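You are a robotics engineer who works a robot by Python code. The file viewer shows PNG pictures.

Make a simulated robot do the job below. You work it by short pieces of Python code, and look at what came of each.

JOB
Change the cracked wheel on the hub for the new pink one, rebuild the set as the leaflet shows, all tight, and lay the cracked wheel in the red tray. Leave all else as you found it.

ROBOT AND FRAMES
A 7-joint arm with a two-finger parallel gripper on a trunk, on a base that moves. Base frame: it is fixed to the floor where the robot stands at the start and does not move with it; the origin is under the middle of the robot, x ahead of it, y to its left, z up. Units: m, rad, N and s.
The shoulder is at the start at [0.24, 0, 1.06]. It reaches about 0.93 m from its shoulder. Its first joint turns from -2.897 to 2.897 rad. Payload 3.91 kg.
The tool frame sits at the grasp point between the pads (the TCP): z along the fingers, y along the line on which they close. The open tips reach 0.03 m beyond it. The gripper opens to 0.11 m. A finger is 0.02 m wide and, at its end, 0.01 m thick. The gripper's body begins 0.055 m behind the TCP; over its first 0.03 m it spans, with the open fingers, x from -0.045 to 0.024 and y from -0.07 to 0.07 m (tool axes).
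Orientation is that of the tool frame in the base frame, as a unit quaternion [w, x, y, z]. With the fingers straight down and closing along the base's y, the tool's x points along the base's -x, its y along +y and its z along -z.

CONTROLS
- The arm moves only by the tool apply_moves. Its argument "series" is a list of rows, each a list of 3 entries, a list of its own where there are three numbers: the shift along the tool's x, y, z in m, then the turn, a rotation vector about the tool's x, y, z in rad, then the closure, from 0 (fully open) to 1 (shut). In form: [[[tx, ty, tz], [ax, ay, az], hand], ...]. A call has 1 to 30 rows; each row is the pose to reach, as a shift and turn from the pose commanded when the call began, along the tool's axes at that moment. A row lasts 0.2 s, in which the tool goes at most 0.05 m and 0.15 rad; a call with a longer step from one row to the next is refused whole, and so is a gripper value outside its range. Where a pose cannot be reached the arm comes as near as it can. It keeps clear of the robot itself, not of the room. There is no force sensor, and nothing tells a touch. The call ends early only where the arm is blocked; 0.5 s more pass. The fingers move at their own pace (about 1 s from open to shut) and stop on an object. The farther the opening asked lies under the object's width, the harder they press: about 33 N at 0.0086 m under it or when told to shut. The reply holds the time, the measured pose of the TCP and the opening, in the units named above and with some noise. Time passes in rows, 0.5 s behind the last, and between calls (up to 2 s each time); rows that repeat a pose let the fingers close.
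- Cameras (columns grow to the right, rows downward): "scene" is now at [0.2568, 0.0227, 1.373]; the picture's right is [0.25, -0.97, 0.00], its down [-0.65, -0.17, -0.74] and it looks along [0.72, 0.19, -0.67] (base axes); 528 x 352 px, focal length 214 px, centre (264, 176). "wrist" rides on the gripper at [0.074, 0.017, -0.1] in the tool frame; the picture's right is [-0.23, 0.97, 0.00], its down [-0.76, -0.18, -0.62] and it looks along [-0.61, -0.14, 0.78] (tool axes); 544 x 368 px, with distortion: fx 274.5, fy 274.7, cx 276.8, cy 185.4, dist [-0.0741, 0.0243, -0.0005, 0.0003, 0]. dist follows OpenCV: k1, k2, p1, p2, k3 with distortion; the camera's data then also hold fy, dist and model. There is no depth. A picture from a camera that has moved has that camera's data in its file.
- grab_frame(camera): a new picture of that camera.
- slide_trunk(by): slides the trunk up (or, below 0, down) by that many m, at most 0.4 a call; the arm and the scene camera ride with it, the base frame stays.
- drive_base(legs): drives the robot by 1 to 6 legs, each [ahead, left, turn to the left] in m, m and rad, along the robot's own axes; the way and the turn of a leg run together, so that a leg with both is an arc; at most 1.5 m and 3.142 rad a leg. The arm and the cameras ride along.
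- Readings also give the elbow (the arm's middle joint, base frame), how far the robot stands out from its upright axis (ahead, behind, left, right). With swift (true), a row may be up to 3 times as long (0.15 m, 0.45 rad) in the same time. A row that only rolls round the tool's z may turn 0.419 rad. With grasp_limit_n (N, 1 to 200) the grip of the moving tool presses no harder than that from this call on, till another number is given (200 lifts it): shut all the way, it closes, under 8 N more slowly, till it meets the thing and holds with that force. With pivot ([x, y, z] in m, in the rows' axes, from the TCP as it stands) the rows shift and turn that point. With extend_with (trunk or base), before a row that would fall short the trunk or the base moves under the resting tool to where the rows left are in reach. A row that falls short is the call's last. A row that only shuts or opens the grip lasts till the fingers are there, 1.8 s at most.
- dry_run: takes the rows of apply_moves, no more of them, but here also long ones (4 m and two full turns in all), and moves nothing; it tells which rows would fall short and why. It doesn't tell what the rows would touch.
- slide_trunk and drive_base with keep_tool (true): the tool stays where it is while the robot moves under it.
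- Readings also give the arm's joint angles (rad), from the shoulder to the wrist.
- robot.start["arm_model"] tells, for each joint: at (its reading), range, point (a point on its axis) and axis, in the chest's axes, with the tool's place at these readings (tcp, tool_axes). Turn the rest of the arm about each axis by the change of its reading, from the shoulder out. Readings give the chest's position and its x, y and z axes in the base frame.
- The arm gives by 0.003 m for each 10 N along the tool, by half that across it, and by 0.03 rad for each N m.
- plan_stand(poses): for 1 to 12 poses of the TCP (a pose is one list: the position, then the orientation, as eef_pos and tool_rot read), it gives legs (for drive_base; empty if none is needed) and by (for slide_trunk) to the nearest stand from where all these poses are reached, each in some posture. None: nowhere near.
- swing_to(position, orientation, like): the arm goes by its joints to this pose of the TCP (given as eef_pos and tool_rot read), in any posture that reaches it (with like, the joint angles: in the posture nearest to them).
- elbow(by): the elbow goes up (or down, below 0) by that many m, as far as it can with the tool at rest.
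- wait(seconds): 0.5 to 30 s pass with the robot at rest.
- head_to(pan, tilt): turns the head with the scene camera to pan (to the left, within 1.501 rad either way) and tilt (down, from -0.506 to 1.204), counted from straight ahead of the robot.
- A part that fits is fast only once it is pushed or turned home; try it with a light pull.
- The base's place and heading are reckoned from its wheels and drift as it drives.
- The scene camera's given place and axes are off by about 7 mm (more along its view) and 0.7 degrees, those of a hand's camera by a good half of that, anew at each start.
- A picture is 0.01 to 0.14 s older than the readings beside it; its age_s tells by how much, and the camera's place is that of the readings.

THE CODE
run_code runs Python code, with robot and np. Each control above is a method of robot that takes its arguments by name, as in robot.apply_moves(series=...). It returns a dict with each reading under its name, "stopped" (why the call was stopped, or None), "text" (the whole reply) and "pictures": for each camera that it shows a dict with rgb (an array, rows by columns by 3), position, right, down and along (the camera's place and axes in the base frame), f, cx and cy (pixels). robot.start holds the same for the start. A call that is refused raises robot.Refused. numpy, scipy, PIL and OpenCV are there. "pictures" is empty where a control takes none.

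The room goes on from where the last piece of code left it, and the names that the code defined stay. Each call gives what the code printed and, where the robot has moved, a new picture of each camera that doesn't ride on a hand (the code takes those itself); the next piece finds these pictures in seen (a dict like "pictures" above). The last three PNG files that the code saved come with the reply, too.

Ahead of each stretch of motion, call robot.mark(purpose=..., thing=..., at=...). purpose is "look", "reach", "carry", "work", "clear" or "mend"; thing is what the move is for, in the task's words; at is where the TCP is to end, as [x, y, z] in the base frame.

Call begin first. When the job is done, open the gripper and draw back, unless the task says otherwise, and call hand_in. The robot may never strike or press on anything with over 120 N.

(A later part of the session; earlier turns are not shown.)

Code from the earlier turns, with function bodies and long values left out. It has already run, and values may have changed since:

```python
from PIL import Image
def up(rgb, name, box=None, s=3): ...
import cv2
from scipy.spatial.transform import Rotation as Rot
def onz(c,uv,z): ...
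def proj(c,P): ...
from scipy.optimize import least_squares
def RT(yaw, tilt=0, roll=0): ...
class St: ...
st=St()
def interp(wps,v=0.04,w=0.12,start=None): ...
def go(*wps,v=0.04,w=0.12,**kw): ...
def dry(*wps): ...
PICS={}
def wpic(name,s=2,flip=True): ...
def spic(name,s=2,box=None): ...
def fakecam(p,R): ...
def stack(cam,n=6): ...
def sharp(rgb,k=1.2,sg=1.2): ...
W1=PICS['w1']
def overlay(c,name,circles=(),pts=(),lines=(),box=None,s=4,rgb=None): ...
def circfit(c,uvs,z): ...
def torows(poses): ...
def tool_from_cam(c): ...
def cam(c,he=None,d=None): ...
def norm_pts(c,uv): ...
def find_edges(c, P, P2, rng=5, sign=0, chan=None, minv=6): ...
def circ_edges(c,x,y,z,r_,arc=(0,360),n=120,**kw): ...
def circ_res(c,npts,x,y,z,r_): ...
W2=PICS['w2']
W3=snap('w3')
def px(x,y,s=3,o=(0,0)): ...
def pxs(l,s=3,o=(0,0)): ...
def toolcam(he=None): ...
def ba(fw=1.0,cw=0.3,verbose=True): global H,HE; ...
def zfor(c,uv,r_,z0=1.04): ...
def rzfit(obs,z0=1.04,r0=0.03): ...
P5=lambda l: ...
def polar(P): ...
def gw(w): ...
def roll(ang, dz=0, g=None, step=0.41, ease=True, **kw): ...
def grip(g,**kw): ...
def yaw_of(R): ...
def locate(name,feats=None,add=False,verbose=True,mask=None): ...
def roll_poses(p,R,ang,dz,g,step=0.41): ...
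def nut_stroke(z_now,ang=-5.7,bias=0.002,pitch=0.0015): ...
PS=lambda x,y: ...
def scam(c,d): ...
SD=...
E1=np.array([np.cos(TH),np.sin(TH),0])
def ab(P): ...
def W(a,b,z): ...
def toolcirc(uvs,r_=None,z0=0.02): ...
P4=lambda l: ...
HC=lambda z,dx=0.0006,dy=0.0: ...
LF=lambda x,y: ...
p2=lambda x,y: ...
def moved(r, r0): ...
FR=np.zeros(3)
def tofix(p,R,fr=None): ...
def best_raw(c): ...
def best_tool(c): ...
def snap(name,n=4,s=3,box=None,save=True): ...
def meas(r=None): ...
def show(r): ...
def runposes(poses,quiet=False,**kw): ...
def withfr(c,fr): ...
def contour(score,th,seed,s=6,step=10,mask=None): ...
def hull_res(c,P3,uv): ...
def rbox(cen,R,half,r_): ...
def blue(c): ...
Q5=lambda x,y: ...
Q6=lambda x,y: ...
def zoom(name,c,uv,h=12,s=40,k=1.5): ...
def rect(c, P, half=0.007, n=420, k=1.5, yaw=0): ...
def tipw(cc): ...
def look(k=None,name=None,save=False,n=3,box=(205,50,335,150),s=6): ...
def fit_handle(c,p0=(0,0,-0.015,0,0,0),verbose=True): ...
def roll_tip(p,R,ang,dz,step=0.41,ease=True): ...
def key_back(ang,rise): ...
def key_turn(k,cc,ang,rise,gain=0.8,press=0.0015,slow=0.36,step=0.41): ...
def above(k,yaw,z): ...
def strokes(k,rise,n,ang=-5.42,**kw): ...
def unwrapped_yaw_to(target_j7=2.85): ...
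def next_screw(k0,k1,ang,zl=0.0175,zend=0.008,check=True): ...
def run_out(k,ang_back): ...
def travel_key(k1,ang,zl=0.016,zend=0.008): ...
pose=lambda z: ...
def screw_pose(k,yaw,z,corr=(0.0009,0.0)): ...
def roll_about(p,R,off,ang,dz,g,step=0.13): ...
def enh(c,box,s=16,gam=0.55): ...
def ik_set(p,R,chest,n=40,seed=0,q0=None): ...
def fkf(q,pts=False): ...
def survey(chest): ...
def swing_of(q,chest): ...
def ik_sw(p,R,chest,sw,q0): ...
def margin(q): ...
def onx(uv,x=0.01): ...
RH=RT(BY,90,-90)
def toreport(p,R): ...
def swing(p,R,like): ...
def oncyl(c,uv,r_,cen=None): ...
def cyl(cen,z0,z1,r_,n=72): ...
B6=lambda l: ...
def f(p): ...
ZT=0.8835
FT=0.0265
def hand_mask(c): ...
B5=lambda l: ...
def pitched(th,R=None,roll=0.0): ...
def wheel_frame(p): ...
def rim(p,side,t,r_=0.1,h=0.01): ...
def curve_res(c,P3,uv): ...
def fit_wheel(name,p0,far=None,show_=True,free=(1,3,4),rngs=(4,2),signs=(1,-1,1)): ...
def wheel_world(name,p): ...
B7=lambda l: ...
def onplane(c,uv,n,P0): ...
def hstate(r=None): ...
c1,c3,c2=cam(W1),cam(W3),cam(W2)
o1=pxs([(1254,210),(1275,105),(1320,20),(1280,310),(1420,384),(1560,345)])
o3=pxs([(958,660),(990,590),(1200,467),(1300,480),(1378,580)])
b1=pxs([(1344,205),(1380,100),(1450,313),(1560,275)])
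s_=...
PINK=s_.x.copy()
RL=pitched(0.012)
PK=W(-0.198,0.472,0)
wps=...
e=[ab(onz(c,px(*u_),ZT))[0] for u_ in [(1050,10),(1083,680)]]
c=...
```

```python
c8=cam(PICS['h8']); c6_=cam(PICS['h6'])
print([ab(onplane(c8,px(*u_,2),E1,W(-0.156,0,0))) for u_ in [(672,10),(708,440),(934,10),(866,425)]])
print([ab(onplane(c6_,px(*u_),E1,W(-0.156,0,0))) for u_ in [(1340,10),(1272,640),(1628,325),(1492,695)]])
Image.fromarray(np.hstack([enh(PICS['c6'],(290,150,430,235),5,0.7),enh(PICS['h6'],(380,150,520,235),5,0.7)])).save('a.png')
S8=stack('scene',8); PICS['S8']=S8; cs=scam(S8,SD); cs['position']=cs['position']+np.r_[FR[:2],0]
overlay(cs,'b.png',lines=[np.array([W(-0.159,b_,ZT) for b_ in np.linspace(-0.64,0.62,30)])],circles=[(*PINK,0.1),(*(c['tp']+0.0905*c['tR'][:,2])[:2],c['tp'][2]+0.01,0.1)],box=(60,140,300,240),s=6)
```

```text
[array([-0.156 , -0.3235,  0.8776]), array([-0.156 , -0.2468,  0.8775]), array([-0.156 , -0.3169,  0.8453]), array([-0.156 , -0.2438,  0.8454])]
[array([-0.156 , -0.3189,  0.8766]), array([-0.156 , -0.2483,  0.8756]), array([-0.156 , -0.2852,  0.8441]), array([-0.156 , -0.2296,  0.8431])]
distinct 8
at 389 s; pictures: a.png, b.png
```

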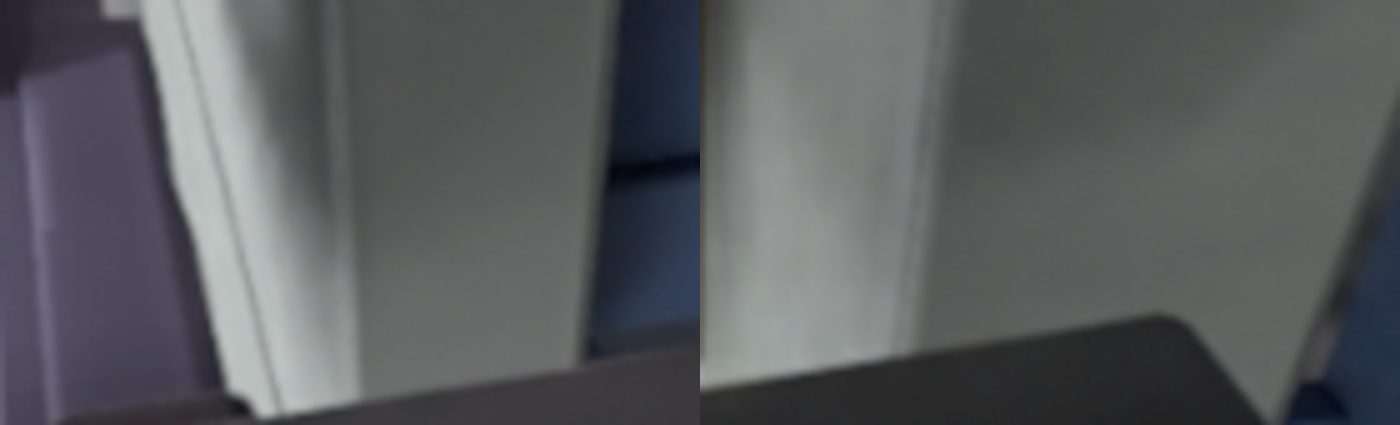

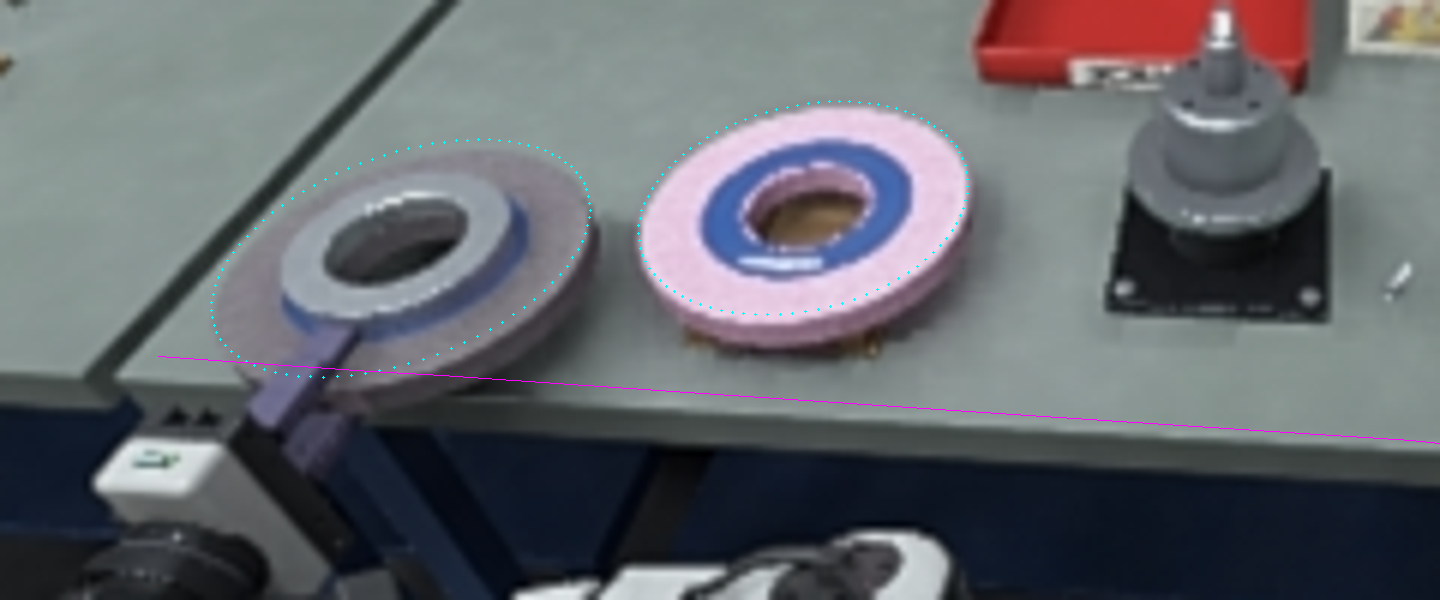

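```python
r=go((PK+[0,0,0.900],pitched(0.008),1.0,0.007),(PK+[0,0,0.8912],pitched(0.003),1.0,0.003)); print(hstate())
c=snap('c7',n=4,s=2); CRK=cam(c)['tp']+0.0905*cam(c)['tR'][:,2]; print(CRK,ab(CRK))
```

```text
t 390.8 pos [0.4308 0.5797 0.8905] err_mm [-0.8  1.  -0.7] rot err [ 0.001  0.002 -0.003] w 0.0202 stop None q [-0.709, 1.042, -1.538, 1.161, -0.476, -1.724, 0.18]
(array([-0.1986,  0.4731,  0.8905]), np.float64(0.0010840839490630638), np.float64(0.0009072333877873096))
[0.5204 0.5955 0.8907] [-0.1076  0.4726  0.8907]
at 391 s; pictures: scene, c7.png
```

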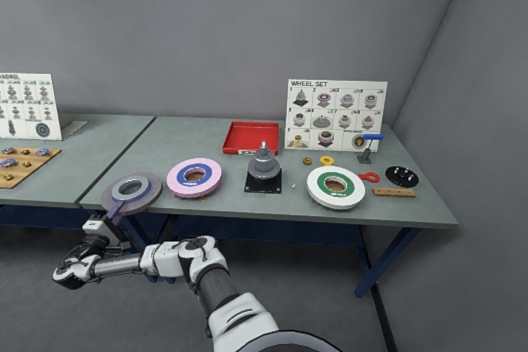

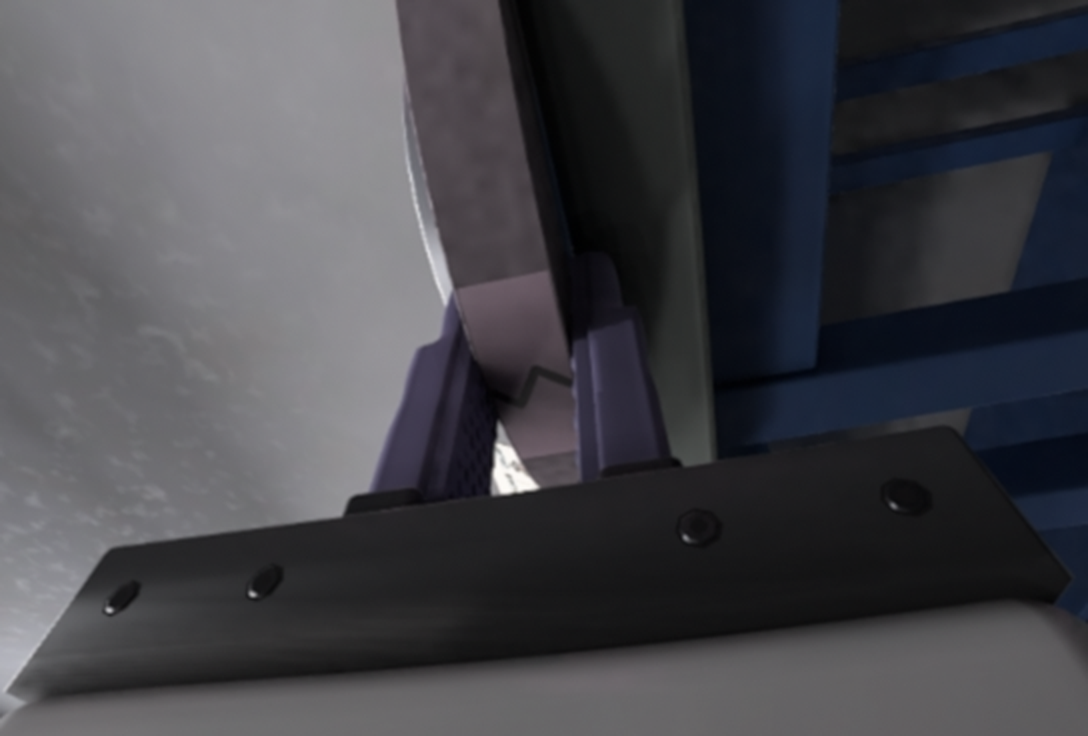

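```python
r=go((PK+[0,0,0.8892],pitched(0.001),1.0,0.002)); print(hstate())
robot.mark(purpose='clear',thing='cracked wheel parked on the bench edge',at=W(-0.25,0.472,0.891).tolist())
r=grip(gw(0.036)); print(hstate())
c=snap('c8',n=4,s=2); c=cam(c)
```

```text
t 391.4 pos [0.4316 0.5795 0.8902] err_mm [0.  0.8 1. ] rot err [-0.002 -0.003 -0.002] w 0.0202 stop None q [-0.712, 1.042, -1.539, 1.154, -0.478, -1.723, 0.182]
(array([-0.1978,  0.4728,  0.8902]), np.float64(0.003806220760804113), np.float64(-0.002348136191899164))
t 393.0 pos [0.4318 0.5784 0.8882] err_mm [ 0.2 -0.3 -1. ] rot err [-0.002 -0.003 -0.002] w 0.0359 stop None q [-0.712, 1.038, -1.538, 1.148, -0.482, -1.719, 0.183]
(array([-0.1979,  0.4716,  0.8882]), np.float64(0.003806220760804113), np.float64(-0.002348136191899164))
at 393 s; pictures: scene, c8.png
```

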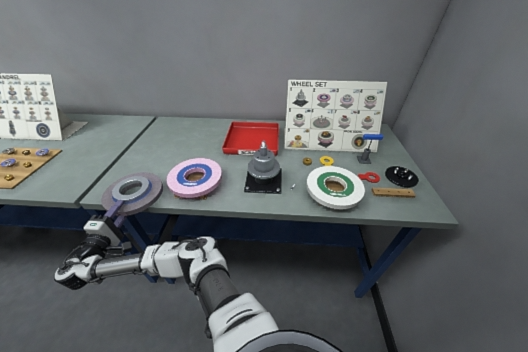

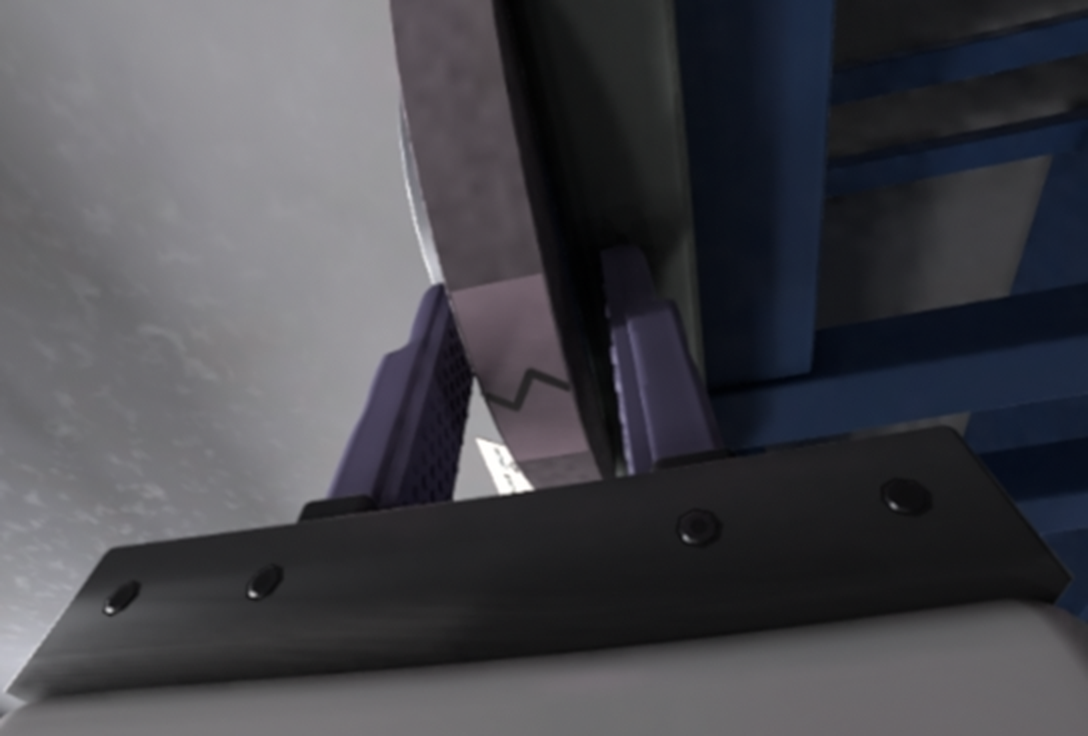

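```python
ZT=0.880; FT=0.0265
DIRS=np.array([np.cos(np.radians(236.3)),np.sin(np.radians(236.3)),0]); RSP=RT(146.3); print(RSP[:,1],DIRS)
GS=np.r_[CRK[:2],0]+0.0484*DIRS
def slerp(R0,R1,s): return R0@Rot.from_rotvec(Rot.from_matrix(R0.T@R1).as_rotvec()*s).as_matrix()
wps=[(W(-0.25,0.472,0.890),RH,gw(0.038),0.02),(W(-0.245,0.465,0.945),slerp(RH,RSP,0.15),gw(0.04),0.03),(W(-0.20,0.445,0.99),slerp(RH,RSP,0.55),gw(0.044)),(GS+[0,0,0.985],RSP,gw(0.044))]
robot.mark(purpose='reach',thing='spacer, by its ring',at=(GS+[0,0,0.9325]).tolist())
r=dry(*wps,(GS+[0,0,0.932],RSP),(np.r_[PINK[:2],0.99]+0.0484*DIRS,RSP))
if 'every row' in r['text']:
    r=go(*wps,w=0.14); c=snap('d1',n=6,s=3)
```

```text
[-0.5548 -0.832   0.    ] [-0.5548 -0.832   0.    ]
every row is in reach
t 396.9 pos [0.4942 0.5548 0.9864] err_mm [ 0.6 -0.5  1.4] rot err [-0.002 -0.001 -0.   ] w 0.0442 stop None q [-0.73, 1.421, -0.894, 0.644, 0.92, -1.827, -1.318]
at 397 s; pictures: scene, d1.png
```

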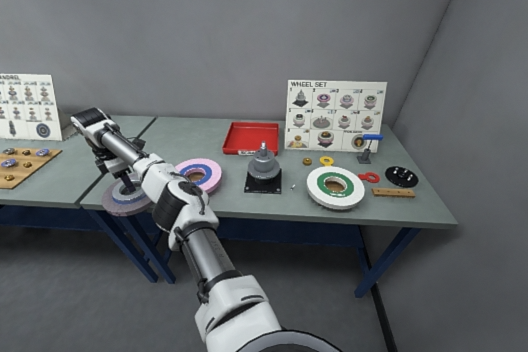

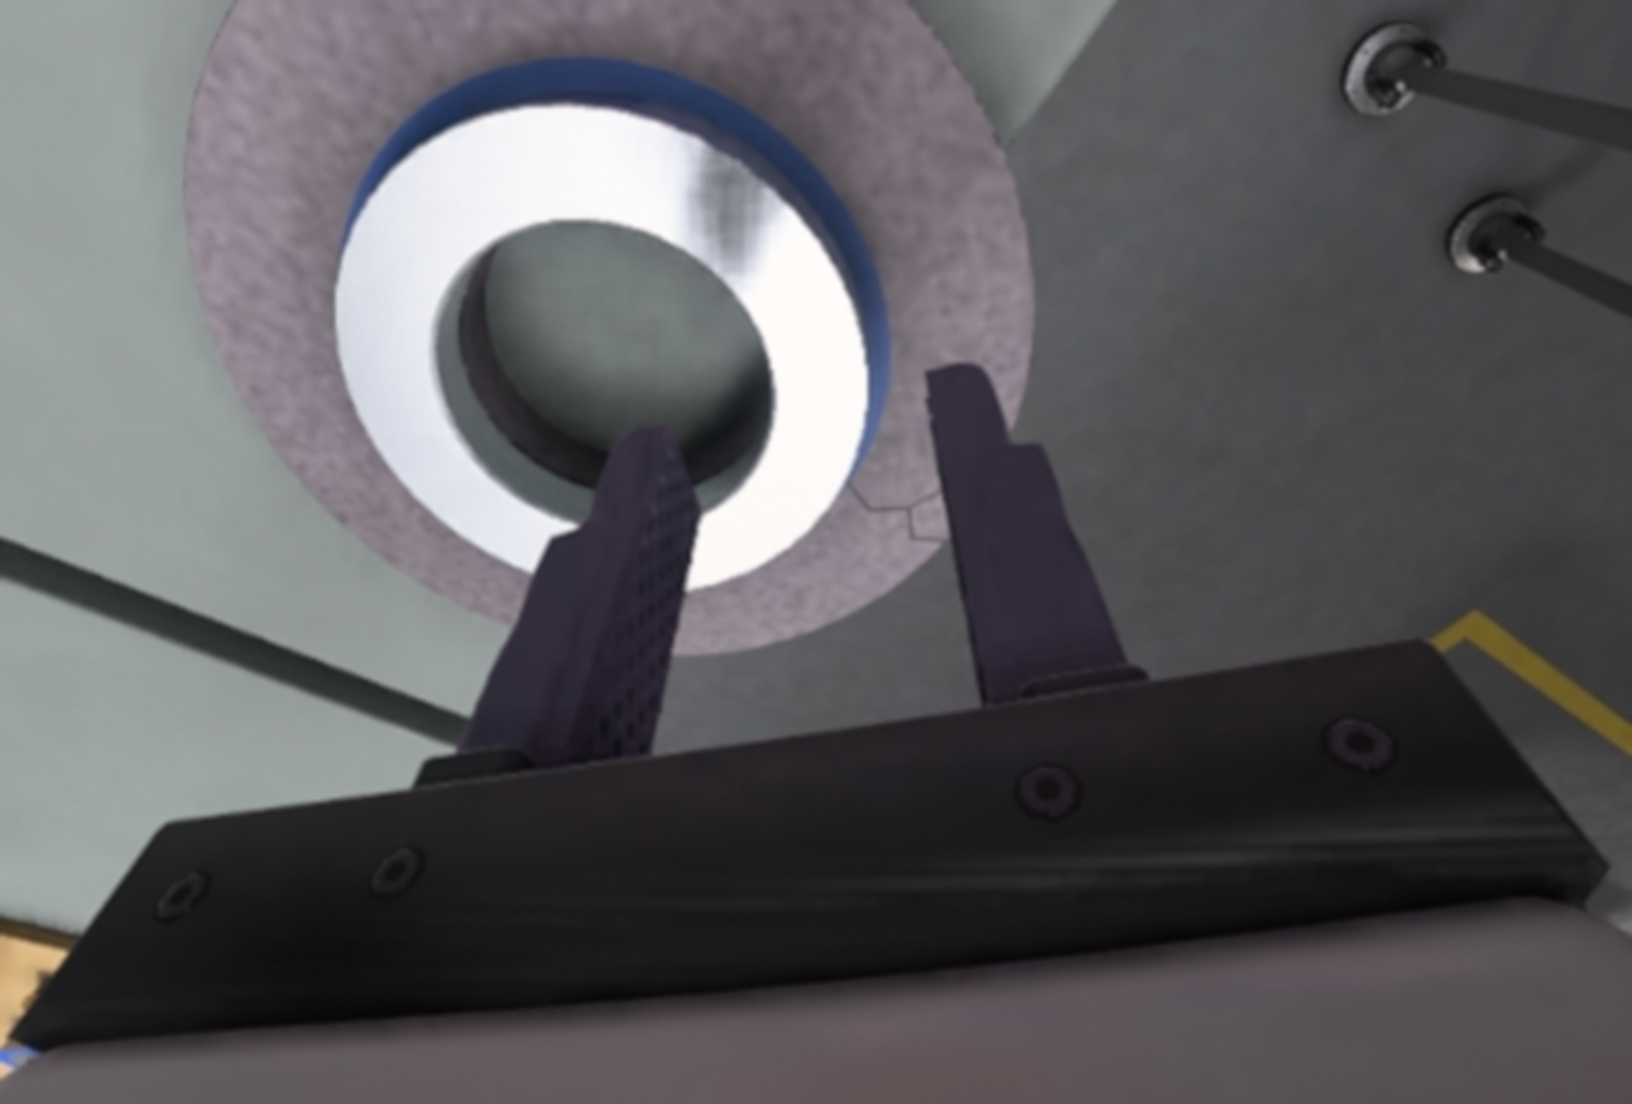

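```python
def fit_round(c,cen,specs,mask=None,freez=False,rngs=(6,3,2),name=None,box=None,s=3):
    # specs: (z, r, edge kw, arc); fits the common centre, a radius bias for each and optionally a common dz
    cen=np.array(cen[:2],float); dz=0.0; dr=np.zeros(len(specs))
    for rng in rngs:
        obs=[]
        for (z,r_,kw,arc),b in zip(specs,dr):
            e=circ_edges(c,*cen,z+dz,r_+b,arc=arc,rng=rng,**kw)
            if mask is not None and len(e): e=e[~mask[e[:,1].round().astype(int),e[:,0].round().astype(int)]]
            obs.append(norm_pts(c,e) if len(e) else None)
        def f(p):
            return np.r_[np.concatenate([circ_res(c,o,p[0],p[1],sp[0]+p[2],sp[1]+b) for sp,o,b in zip(specs,obs,p[3:]) if o is not None]),p[2]/(0.01 if freez else 1e-5),p[3:]/(0.0001 if freez else 0.001)]
        s_=least_squares(f,np.r_[cen,dz,dr],x_scale=1e-3,loss='cauchy',f_scale=0.5); cen,dz,dr=s_.x[:2],s_.x[2],s_.x[3:]
    print('centre',cen,'dz',round(dz*1000,2),'dr',(dr*1000).round(2),'n',[0 if o is None else len(o) for o in obs],'med',np.median(np.abs(s_.fun)).round(2))
    if name: overlay(c,name,circles=[(*cen,sp[0]+dz,sp[1]+b) for sp,b in zip(specs,dr)],box=box,s=s)
    return cen,dz
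c=cam(PICS['d1'])
SPEC_SP=lambda z:[(z,0.06,dict(sign=-1,minv=20),(0,360)),(z,0.0383,dict(sign=1,minv=20),(0,360))]
cen,dz=fit_round(c,CRK,SPEC_SP(0.916),hand_mask(PICS['d1']),freez=True)
cen,dz=fit_round(c,CRK,SPEC_SP(0.916),hand_mask(PICS['d1']))
tgt=np.r_[cen,0]+0.0484*DIRS; xy=st.p[:2]+(tgt-c['tp'])[:2]; zoff=c['tp'][2]-st.p[2]; print(xy,zoff)
r=go((np.r_[xy,0.945],None,gw(0.038),0.02),(np.r_[xy,0.9325-zoff],None,None,0.006),quiet=True)
r=grip(1.0); c=snap('d2',n=6,s=2); print(cam(c)['tp'])
```

```text
centre [0.5209 0.5961] dz 0.41 dr [-0.    0.61] n [101, 94] med 0.14
centre [0.5208 0.5963] dz 0.0 dr [0.14 0.71] n [101, 94] med 0.14
[0.4935 0.5559] 0.0015181033110909237
t 399.2 pos [0.4929 0.5561 0.9312] err_mm [-0.6  0.2  0.2] rot err [-0.002  0.001 -0.002] w 0.0224 stop None q [-0.726, 1.339, -0.904, 0.654, 0.89, -1.758, -1.318]
[0.4931 0.556  0.9315]
at 399 s; pictures: scene, d2.png
```

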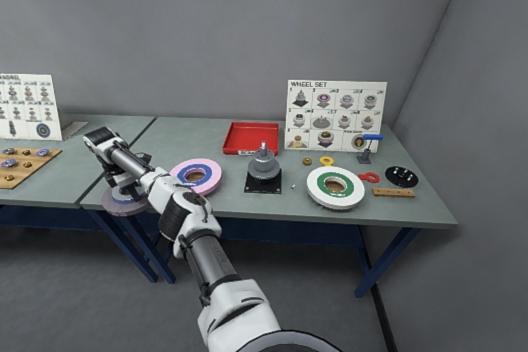

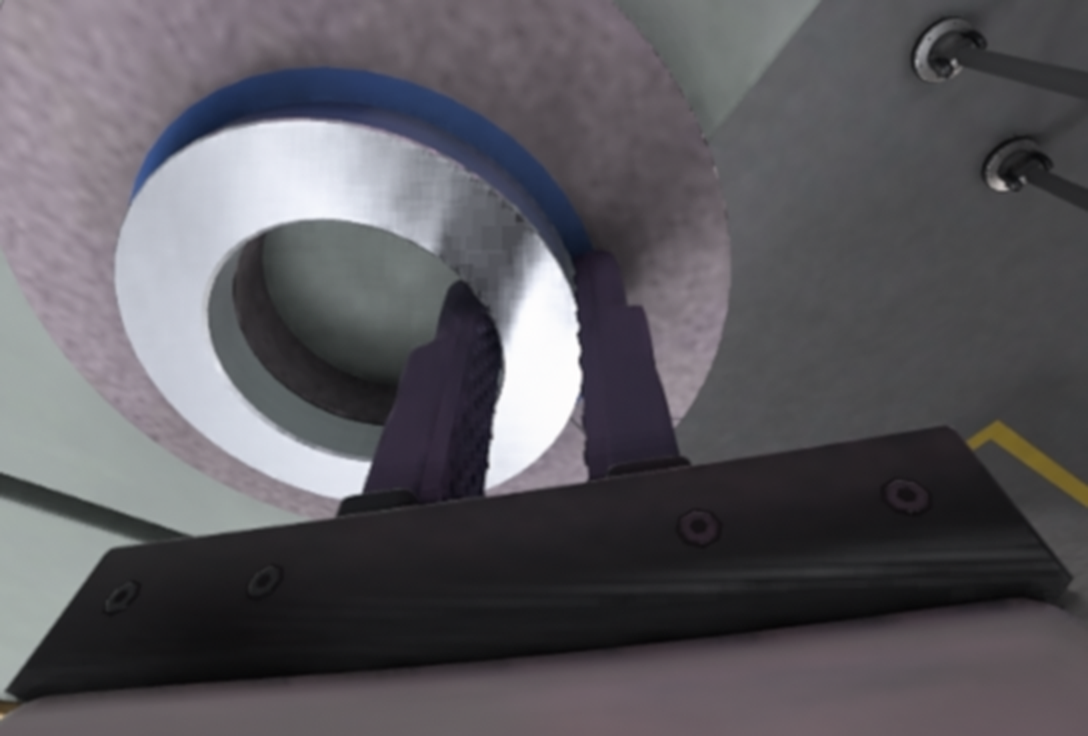

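```python
GP=np.r_[PINK[:2],0]+0.0484*DIRS
robot.mark(purpose='carry',thing='spacer onto the new pink wheel',at=(GP+[0,0,0.9555]).tolist())
r=go((np.r_[st.p[:2],0.945],None,1.0,0.007),(np.r_[st.p[:2]+[0.005,-0.01],0.975],None,1.0,0.02),(GP+[-0.02,0.03,0.982],None,1.0,0.035),(GP+[0,0,0.965],None,1.0,0.015))
c=snap('d3',n=6,s=3); c=cam(c); m=hand_mask(PICS['d3'])
zs=c['tp'][2]-0.0155
cs_,dz=fit_round(c,c['tp']-0.0484*DIRS,SPEC_SP(zs),m,freez=True); print('spacer top',zs+dz)
```

```text
t 402.4 pos [0.6059 0.36   0.9648] err_mm [ 0.3  0.2 -0.2] rot err [ 0.002 -0.001 -0.   ] w 0.0224 stop None q [-0.106, 1.377, -1.211, 1.185, 1.246, -1.819, -1.339]
centre [0.6326 0.402 ] dz -0.47 dr [-0.    0.55] n [19, 58] med 0.2
spacer top 0.9492699359093828
at 402 s; pictures: scene, d3.png
```

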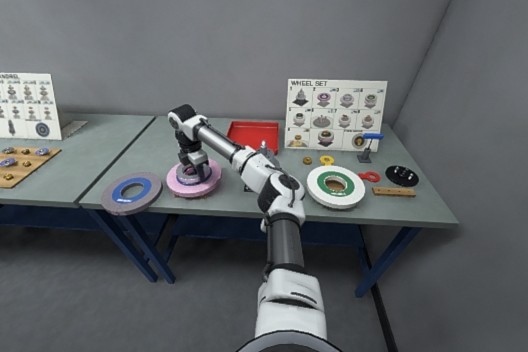

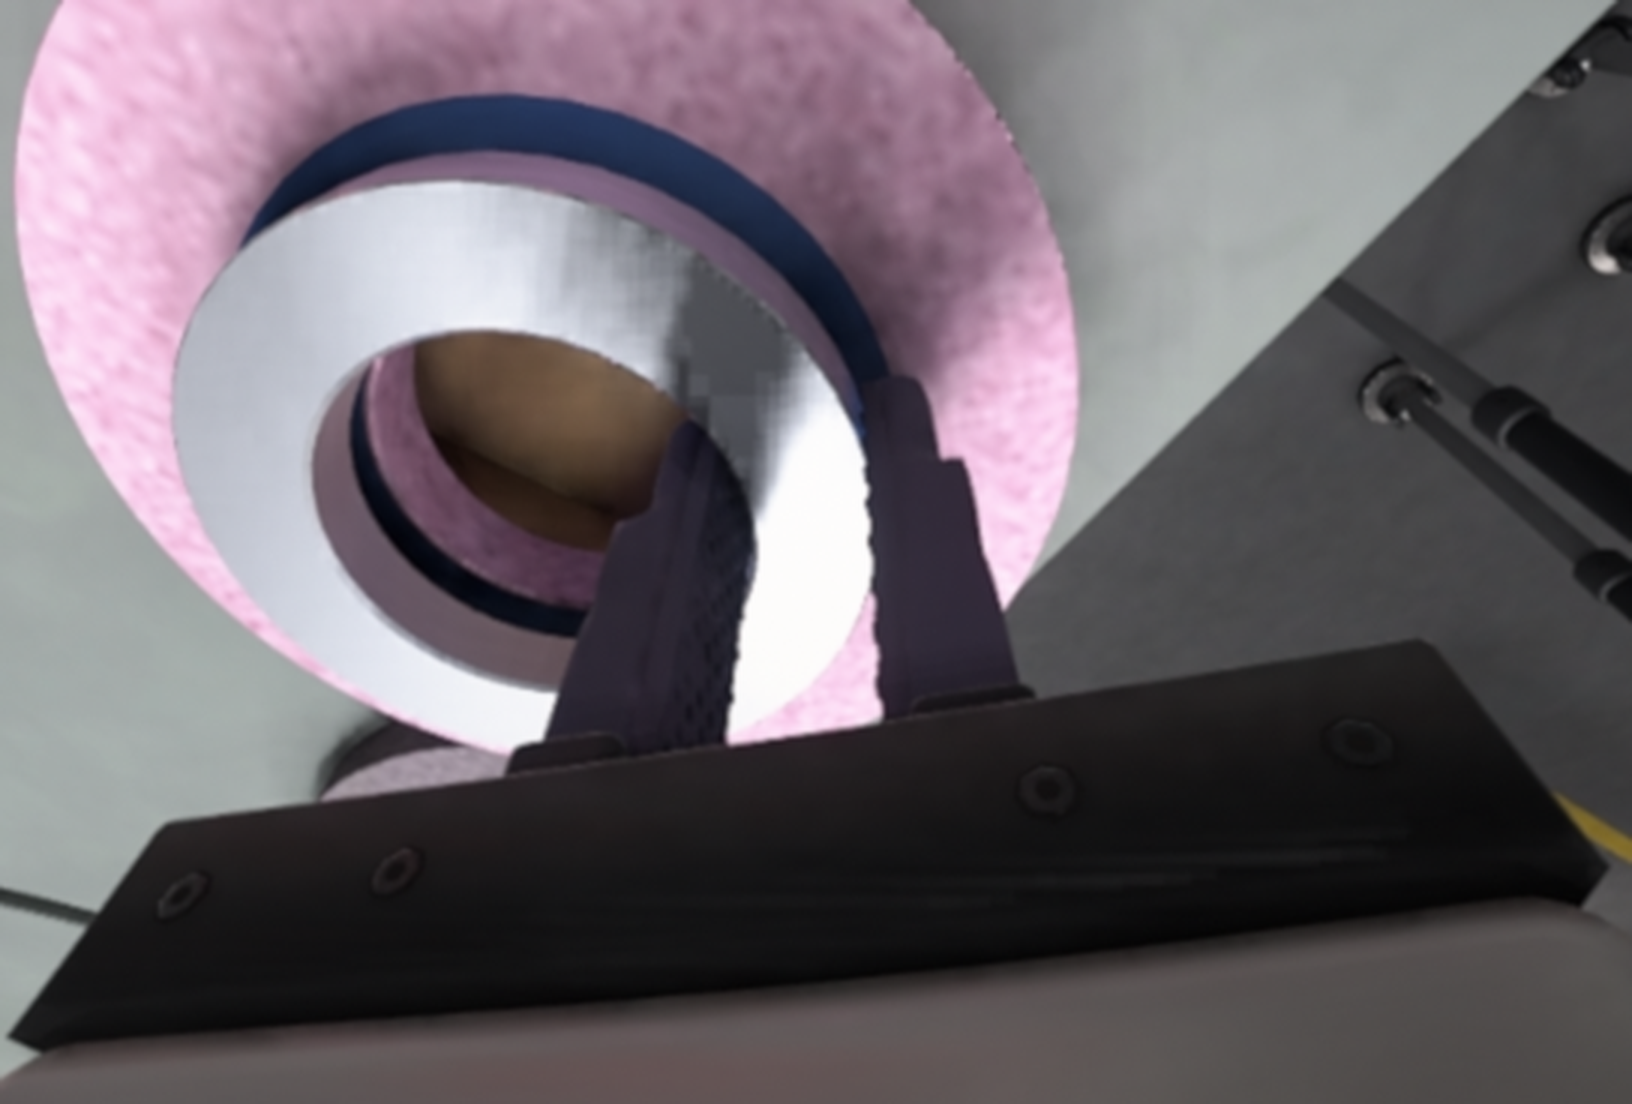

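```python
def disc_mask(c,cen,z0,z1,r_,pad=3):
    m=np.zeros((368,544),np.uint8); cv2.fillConvexPoly(m,cv2.convexHull(proj(c,cyl(cen,z0,z1,r_)).round().astype(np.int32)),1)
    return cv2.dilate(m,np.ones((2*pad+1,)*2,np.uint8))>0
m2=m|disc_mask(c,cs_,0.933,0.949,0.06)
SPEC_PK=[(0.9243,0.1,dict(sign=-1,chan=(1,-1,0),minv=8),(0,360)),(0.9243,0.0658,dict(sign=1,chan=(1,0,0),minv=15),(0,360))]
cp_,dz=fit_round(c,PINK,SPEC_PK,m2,freez=True)
cp_,dz=fit_round(c,PINK,SPEC_PK,m2)
cs2,dz=fit_round(c,cs_,[(zs-0.0003,0.06,dict(minv=12),(0,360)),(zs-0.0003,0.039,dict(sign=1,minv=20),(0,360))],m,rngs=(3,2,1.5))
overlay(c,'a.png',circles=[(*cp_,0.9243,0.1),(*cp_,0.9243,0.0658),(*cp_,0.9243,0.0385),(*cs2,zs,0.06),(*cs2,zs,0.039)],box=(0,0,380,260),s=4)
print('offset mm',(cs2-cp_)*1000)
```

```text
centre [0.6335 0.4011] dz 1.02 dr [ 0. -0.] n [54, 39] med 0.12
centre [0.6334 0.4018] dz 0.0 dr [0.72 0.45] n [54, 39] med 0.11
centre [0.6326 0.4019] dz -0.0 dr [-0.07 -0.18] n [19, 53] med 0.15
offset mm [-0.7845  0.0391]
at 402 s; pictures: a.png
```

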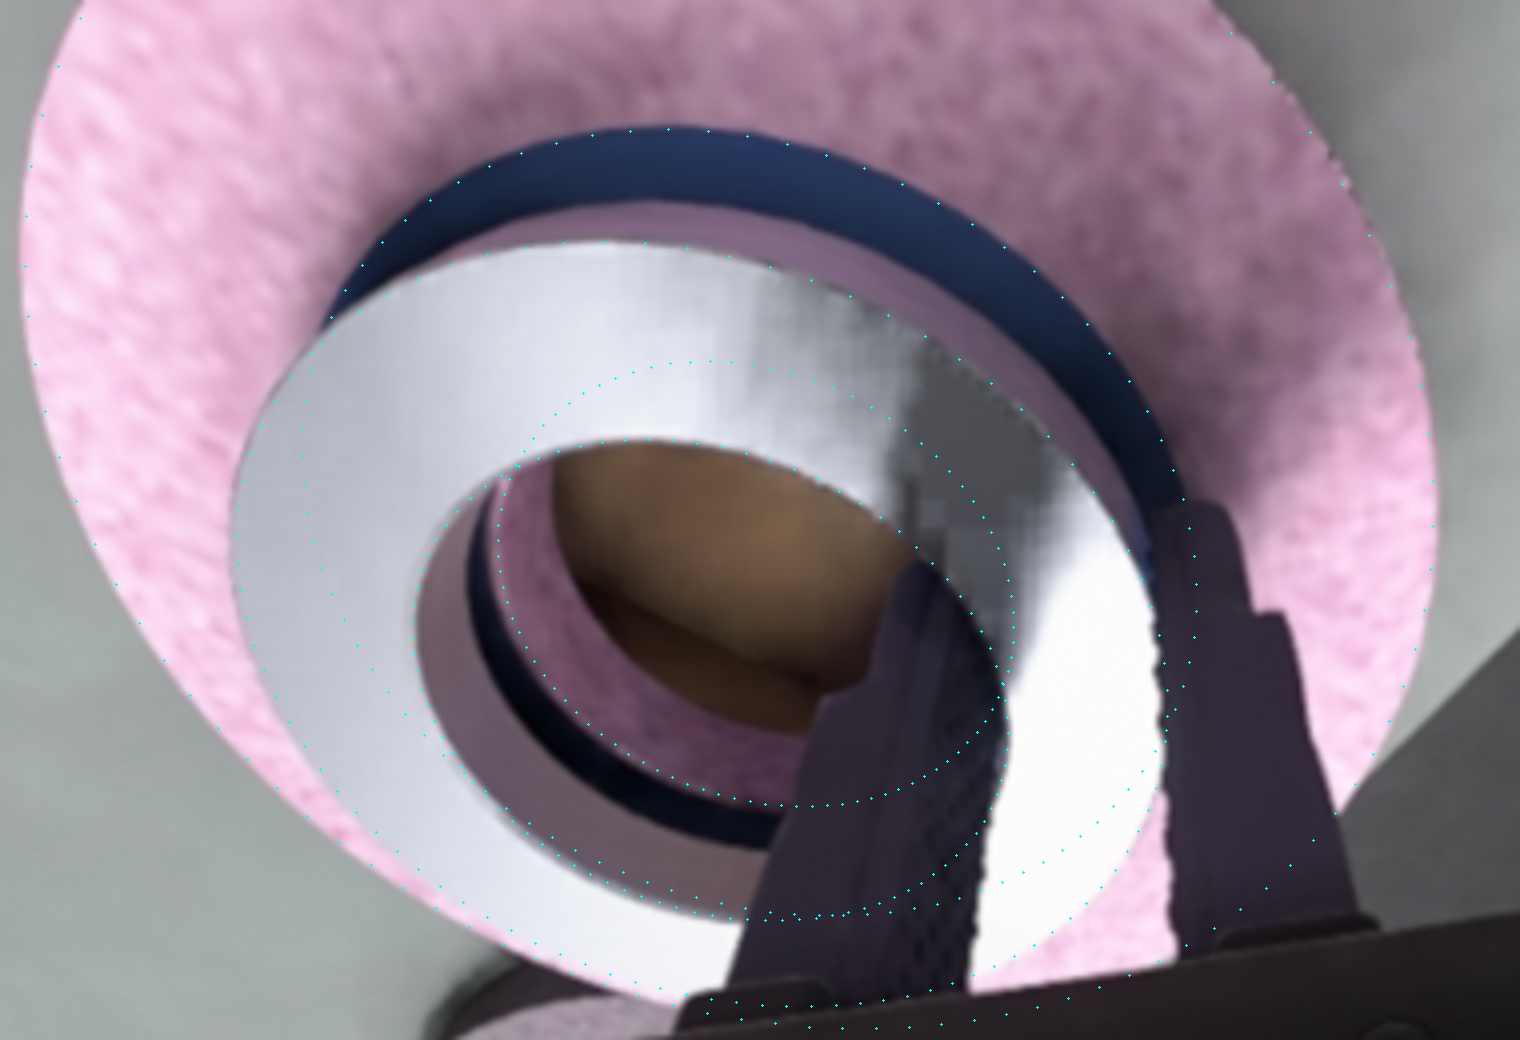

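```python
xy=st.p[:2]+[0.0009,-0.0004]
r=go((np.r_[xy,0.9545],None,1.0,0.0035))
c=snap('d4',n=6,save=False); c=cam(c); m=hand_mask(PICS['d4'])
def concentric(c,m,name=None):
    cp_,dz=fit_round(c,PINK,SPEC_PK,m|disc_mask(c,PINK,0.925,0.941,0.061),freez=True)
    z=0.9243+dz+0.016
    cs2,_=fit_round(c,cp_,[(z,0.06,dict(minv=8),(0,360)),(z,0.039,dict(sign=1,minv=20),(0,360))],m,rngs=(3,2,1.5))
    print('offset mm',(cs2-cp_)*1000)
    if name: overlay(c,name,circles=[(*cp_,z-0.016,0.1),(*cp_,z-0.016,0.0658),(*cs2,z,0.06),(*cs2,z,0.039)],box=(0,0,380,260),s=4)
    return cp_,cs2
cp_,cs2=concentric(c,m,'a.png')
```

```text
t 403.5 pos [0.6072 0.3598 0.9557] err_mm [0.7 0.4 1.2] rot err [ 0.002 -0.001 -0.002] w 0.0224 stop None q [-0.105, 1.361, -1.216, 1.187, 1.234, -1.808, -1.34]
centre [0.6343 0.4006] dz 1.85 dr [ 0. -0.] n [41, 39] med 0.12
centre [0.6336 0.4007] dz -0.0 dr [-0.06  0.02] n [57, 34] med 0.31
offset mm [-0.6669  0.1139]
at 403 s; pictures: scene, a.png
```

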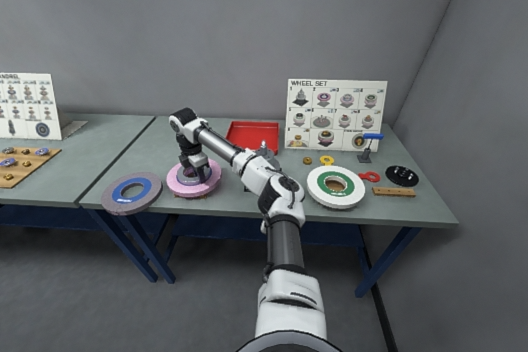

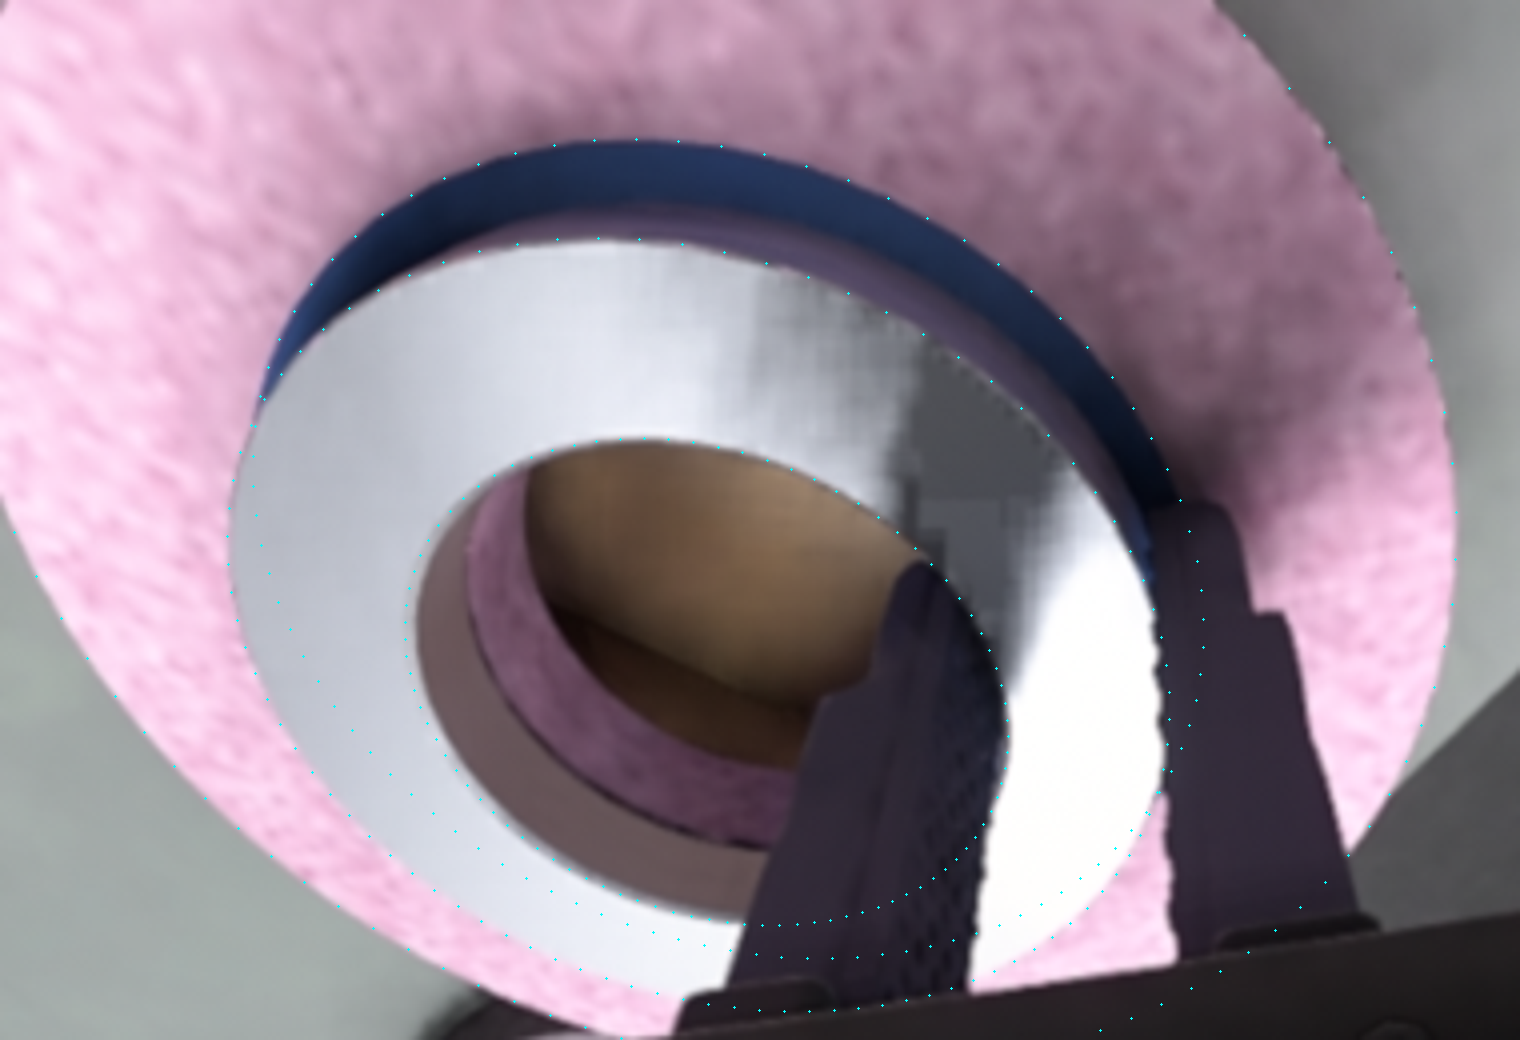

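```python
PINK=np.r_[0.5*(cp_+np.array([0.6335,0.4011])),0.925]
robot.mark(purpose='clear',thing='spacer on the new wheel',at=(st.p+[0,0,0.06]).tolist())
ps=[(st.p,st.R,gw(0.036))]; ps+=interp([(st.p+[0,0,0.02],None,None,0.01),(st.p+[0,0,0.075],None,None,0.03)],start=ps[-1]); r=runposes(ps)
c=snap('d5',n=6,save=False); c=cam(c); cp_,cs2=concentric(c,hand_mask(PICS['d5']),'a.png'); PINK[:2]=cp_
S9=stack('scene',12); up(sharp(S9['rgb'],0.8),'b.png',box=(275,168,311,204),s=24)
```

```text
t 405.2 pos [0.6052 0.3601 1.0285] err_mm [-1.3  0.7 -1. ] rot err [ 0.001 -0.002 -0.002] w 0.0367 stop None q [-0.103, 1.508, -1.264, 1.162, 1.384, -1.824, -1.321]
centre [0.6338 0.4005] dz 1.08 dr [ 0.01 -0.02] n [62, 47] med 0.1
centre [0.6341 0.4004] dz -0.0 dr [-0.44 -0.38] n [98, 97] med 0.18
offset mm [ 0.2503 -0.1264]
distinct 12
at 405 s; pictures: scene, a.png, b.png
```

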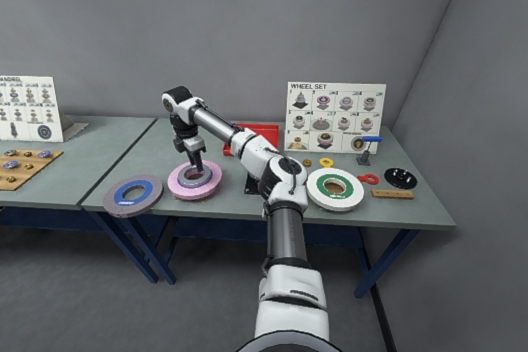

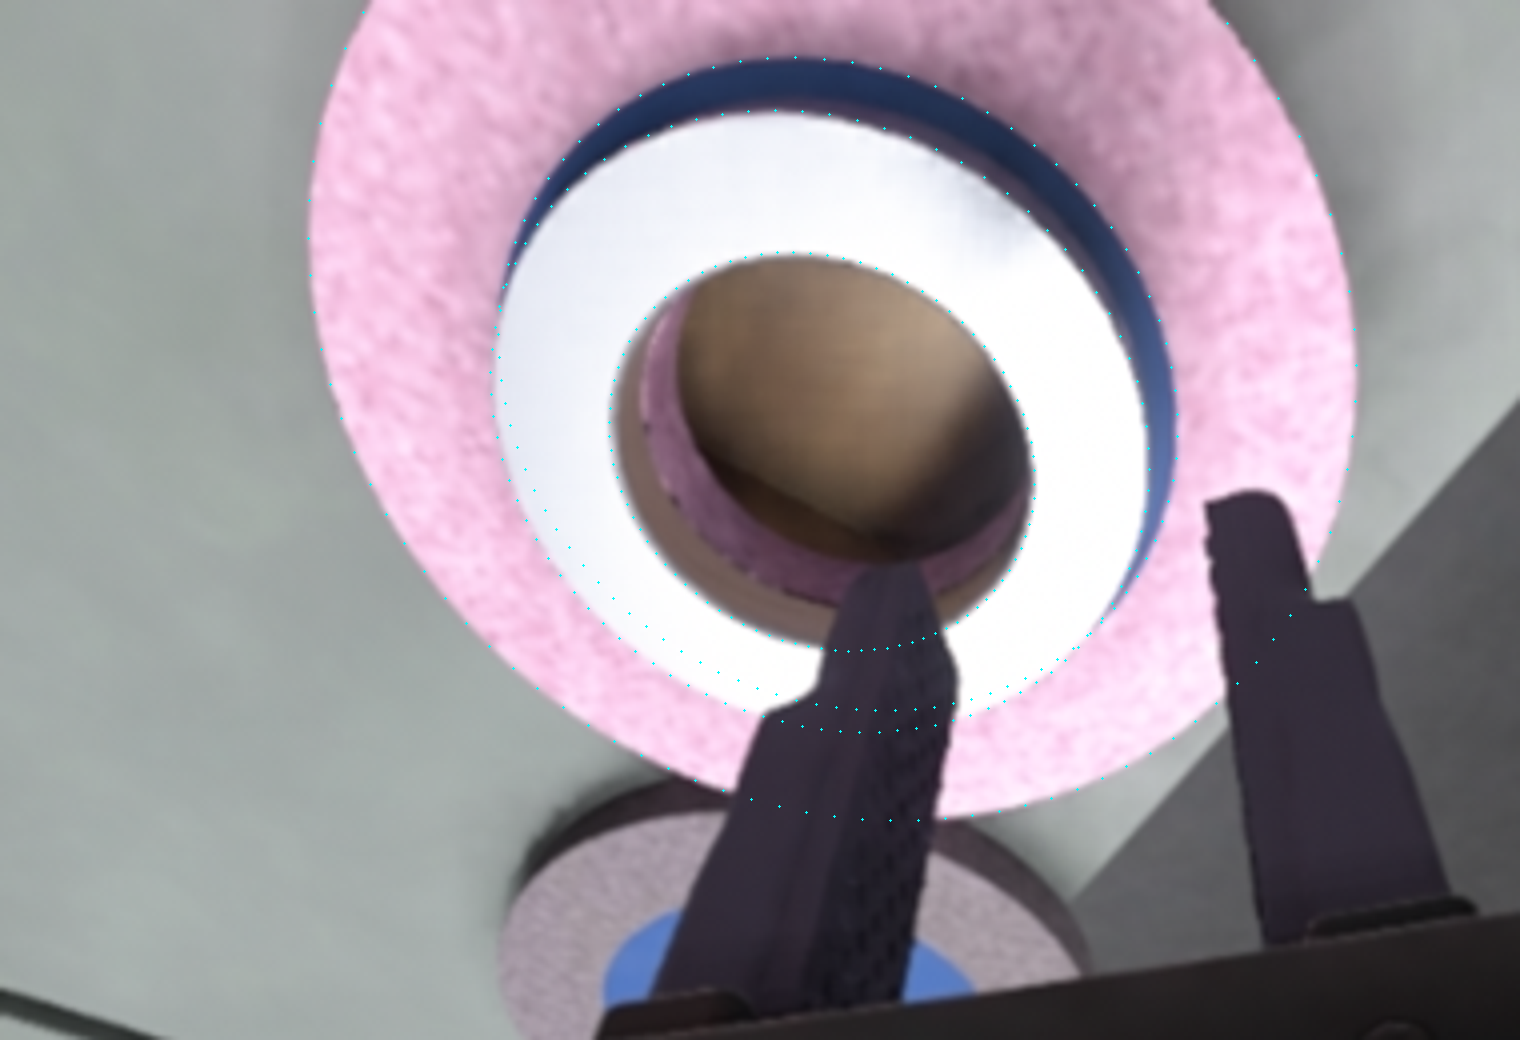

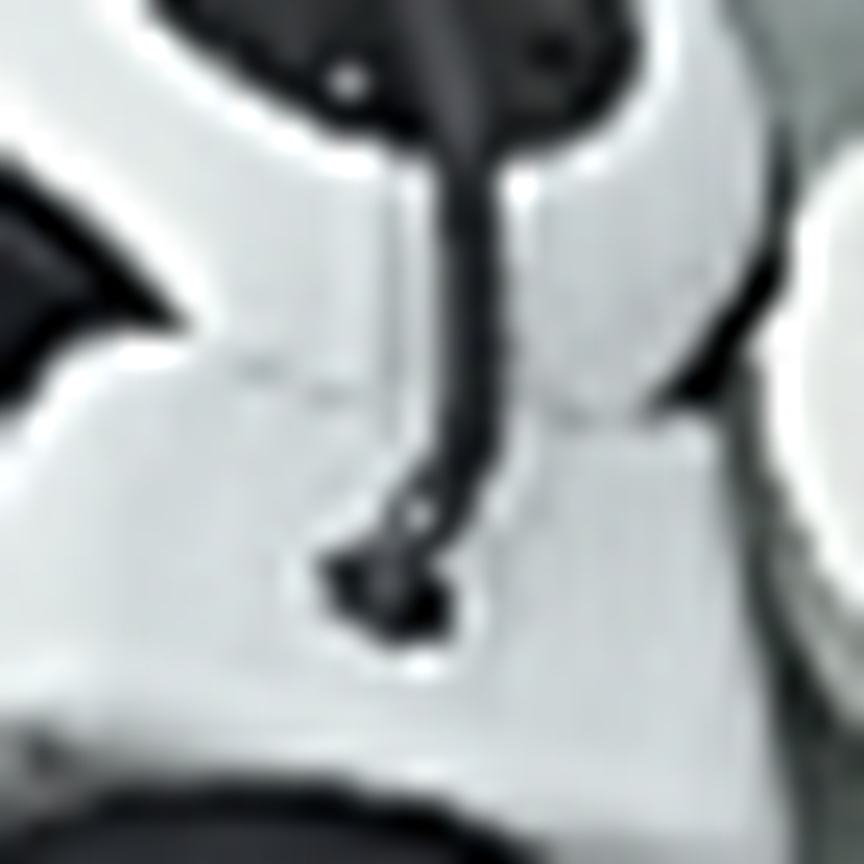

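```python
import inspect
c=snap('e0',n=4,s=2)
S9=stack('scene',6)
up(S9['rgb'],'e0s.png',s=3)
```

```text
distinct 6
at 405 s; pictures: e0.png, e0s.png
```

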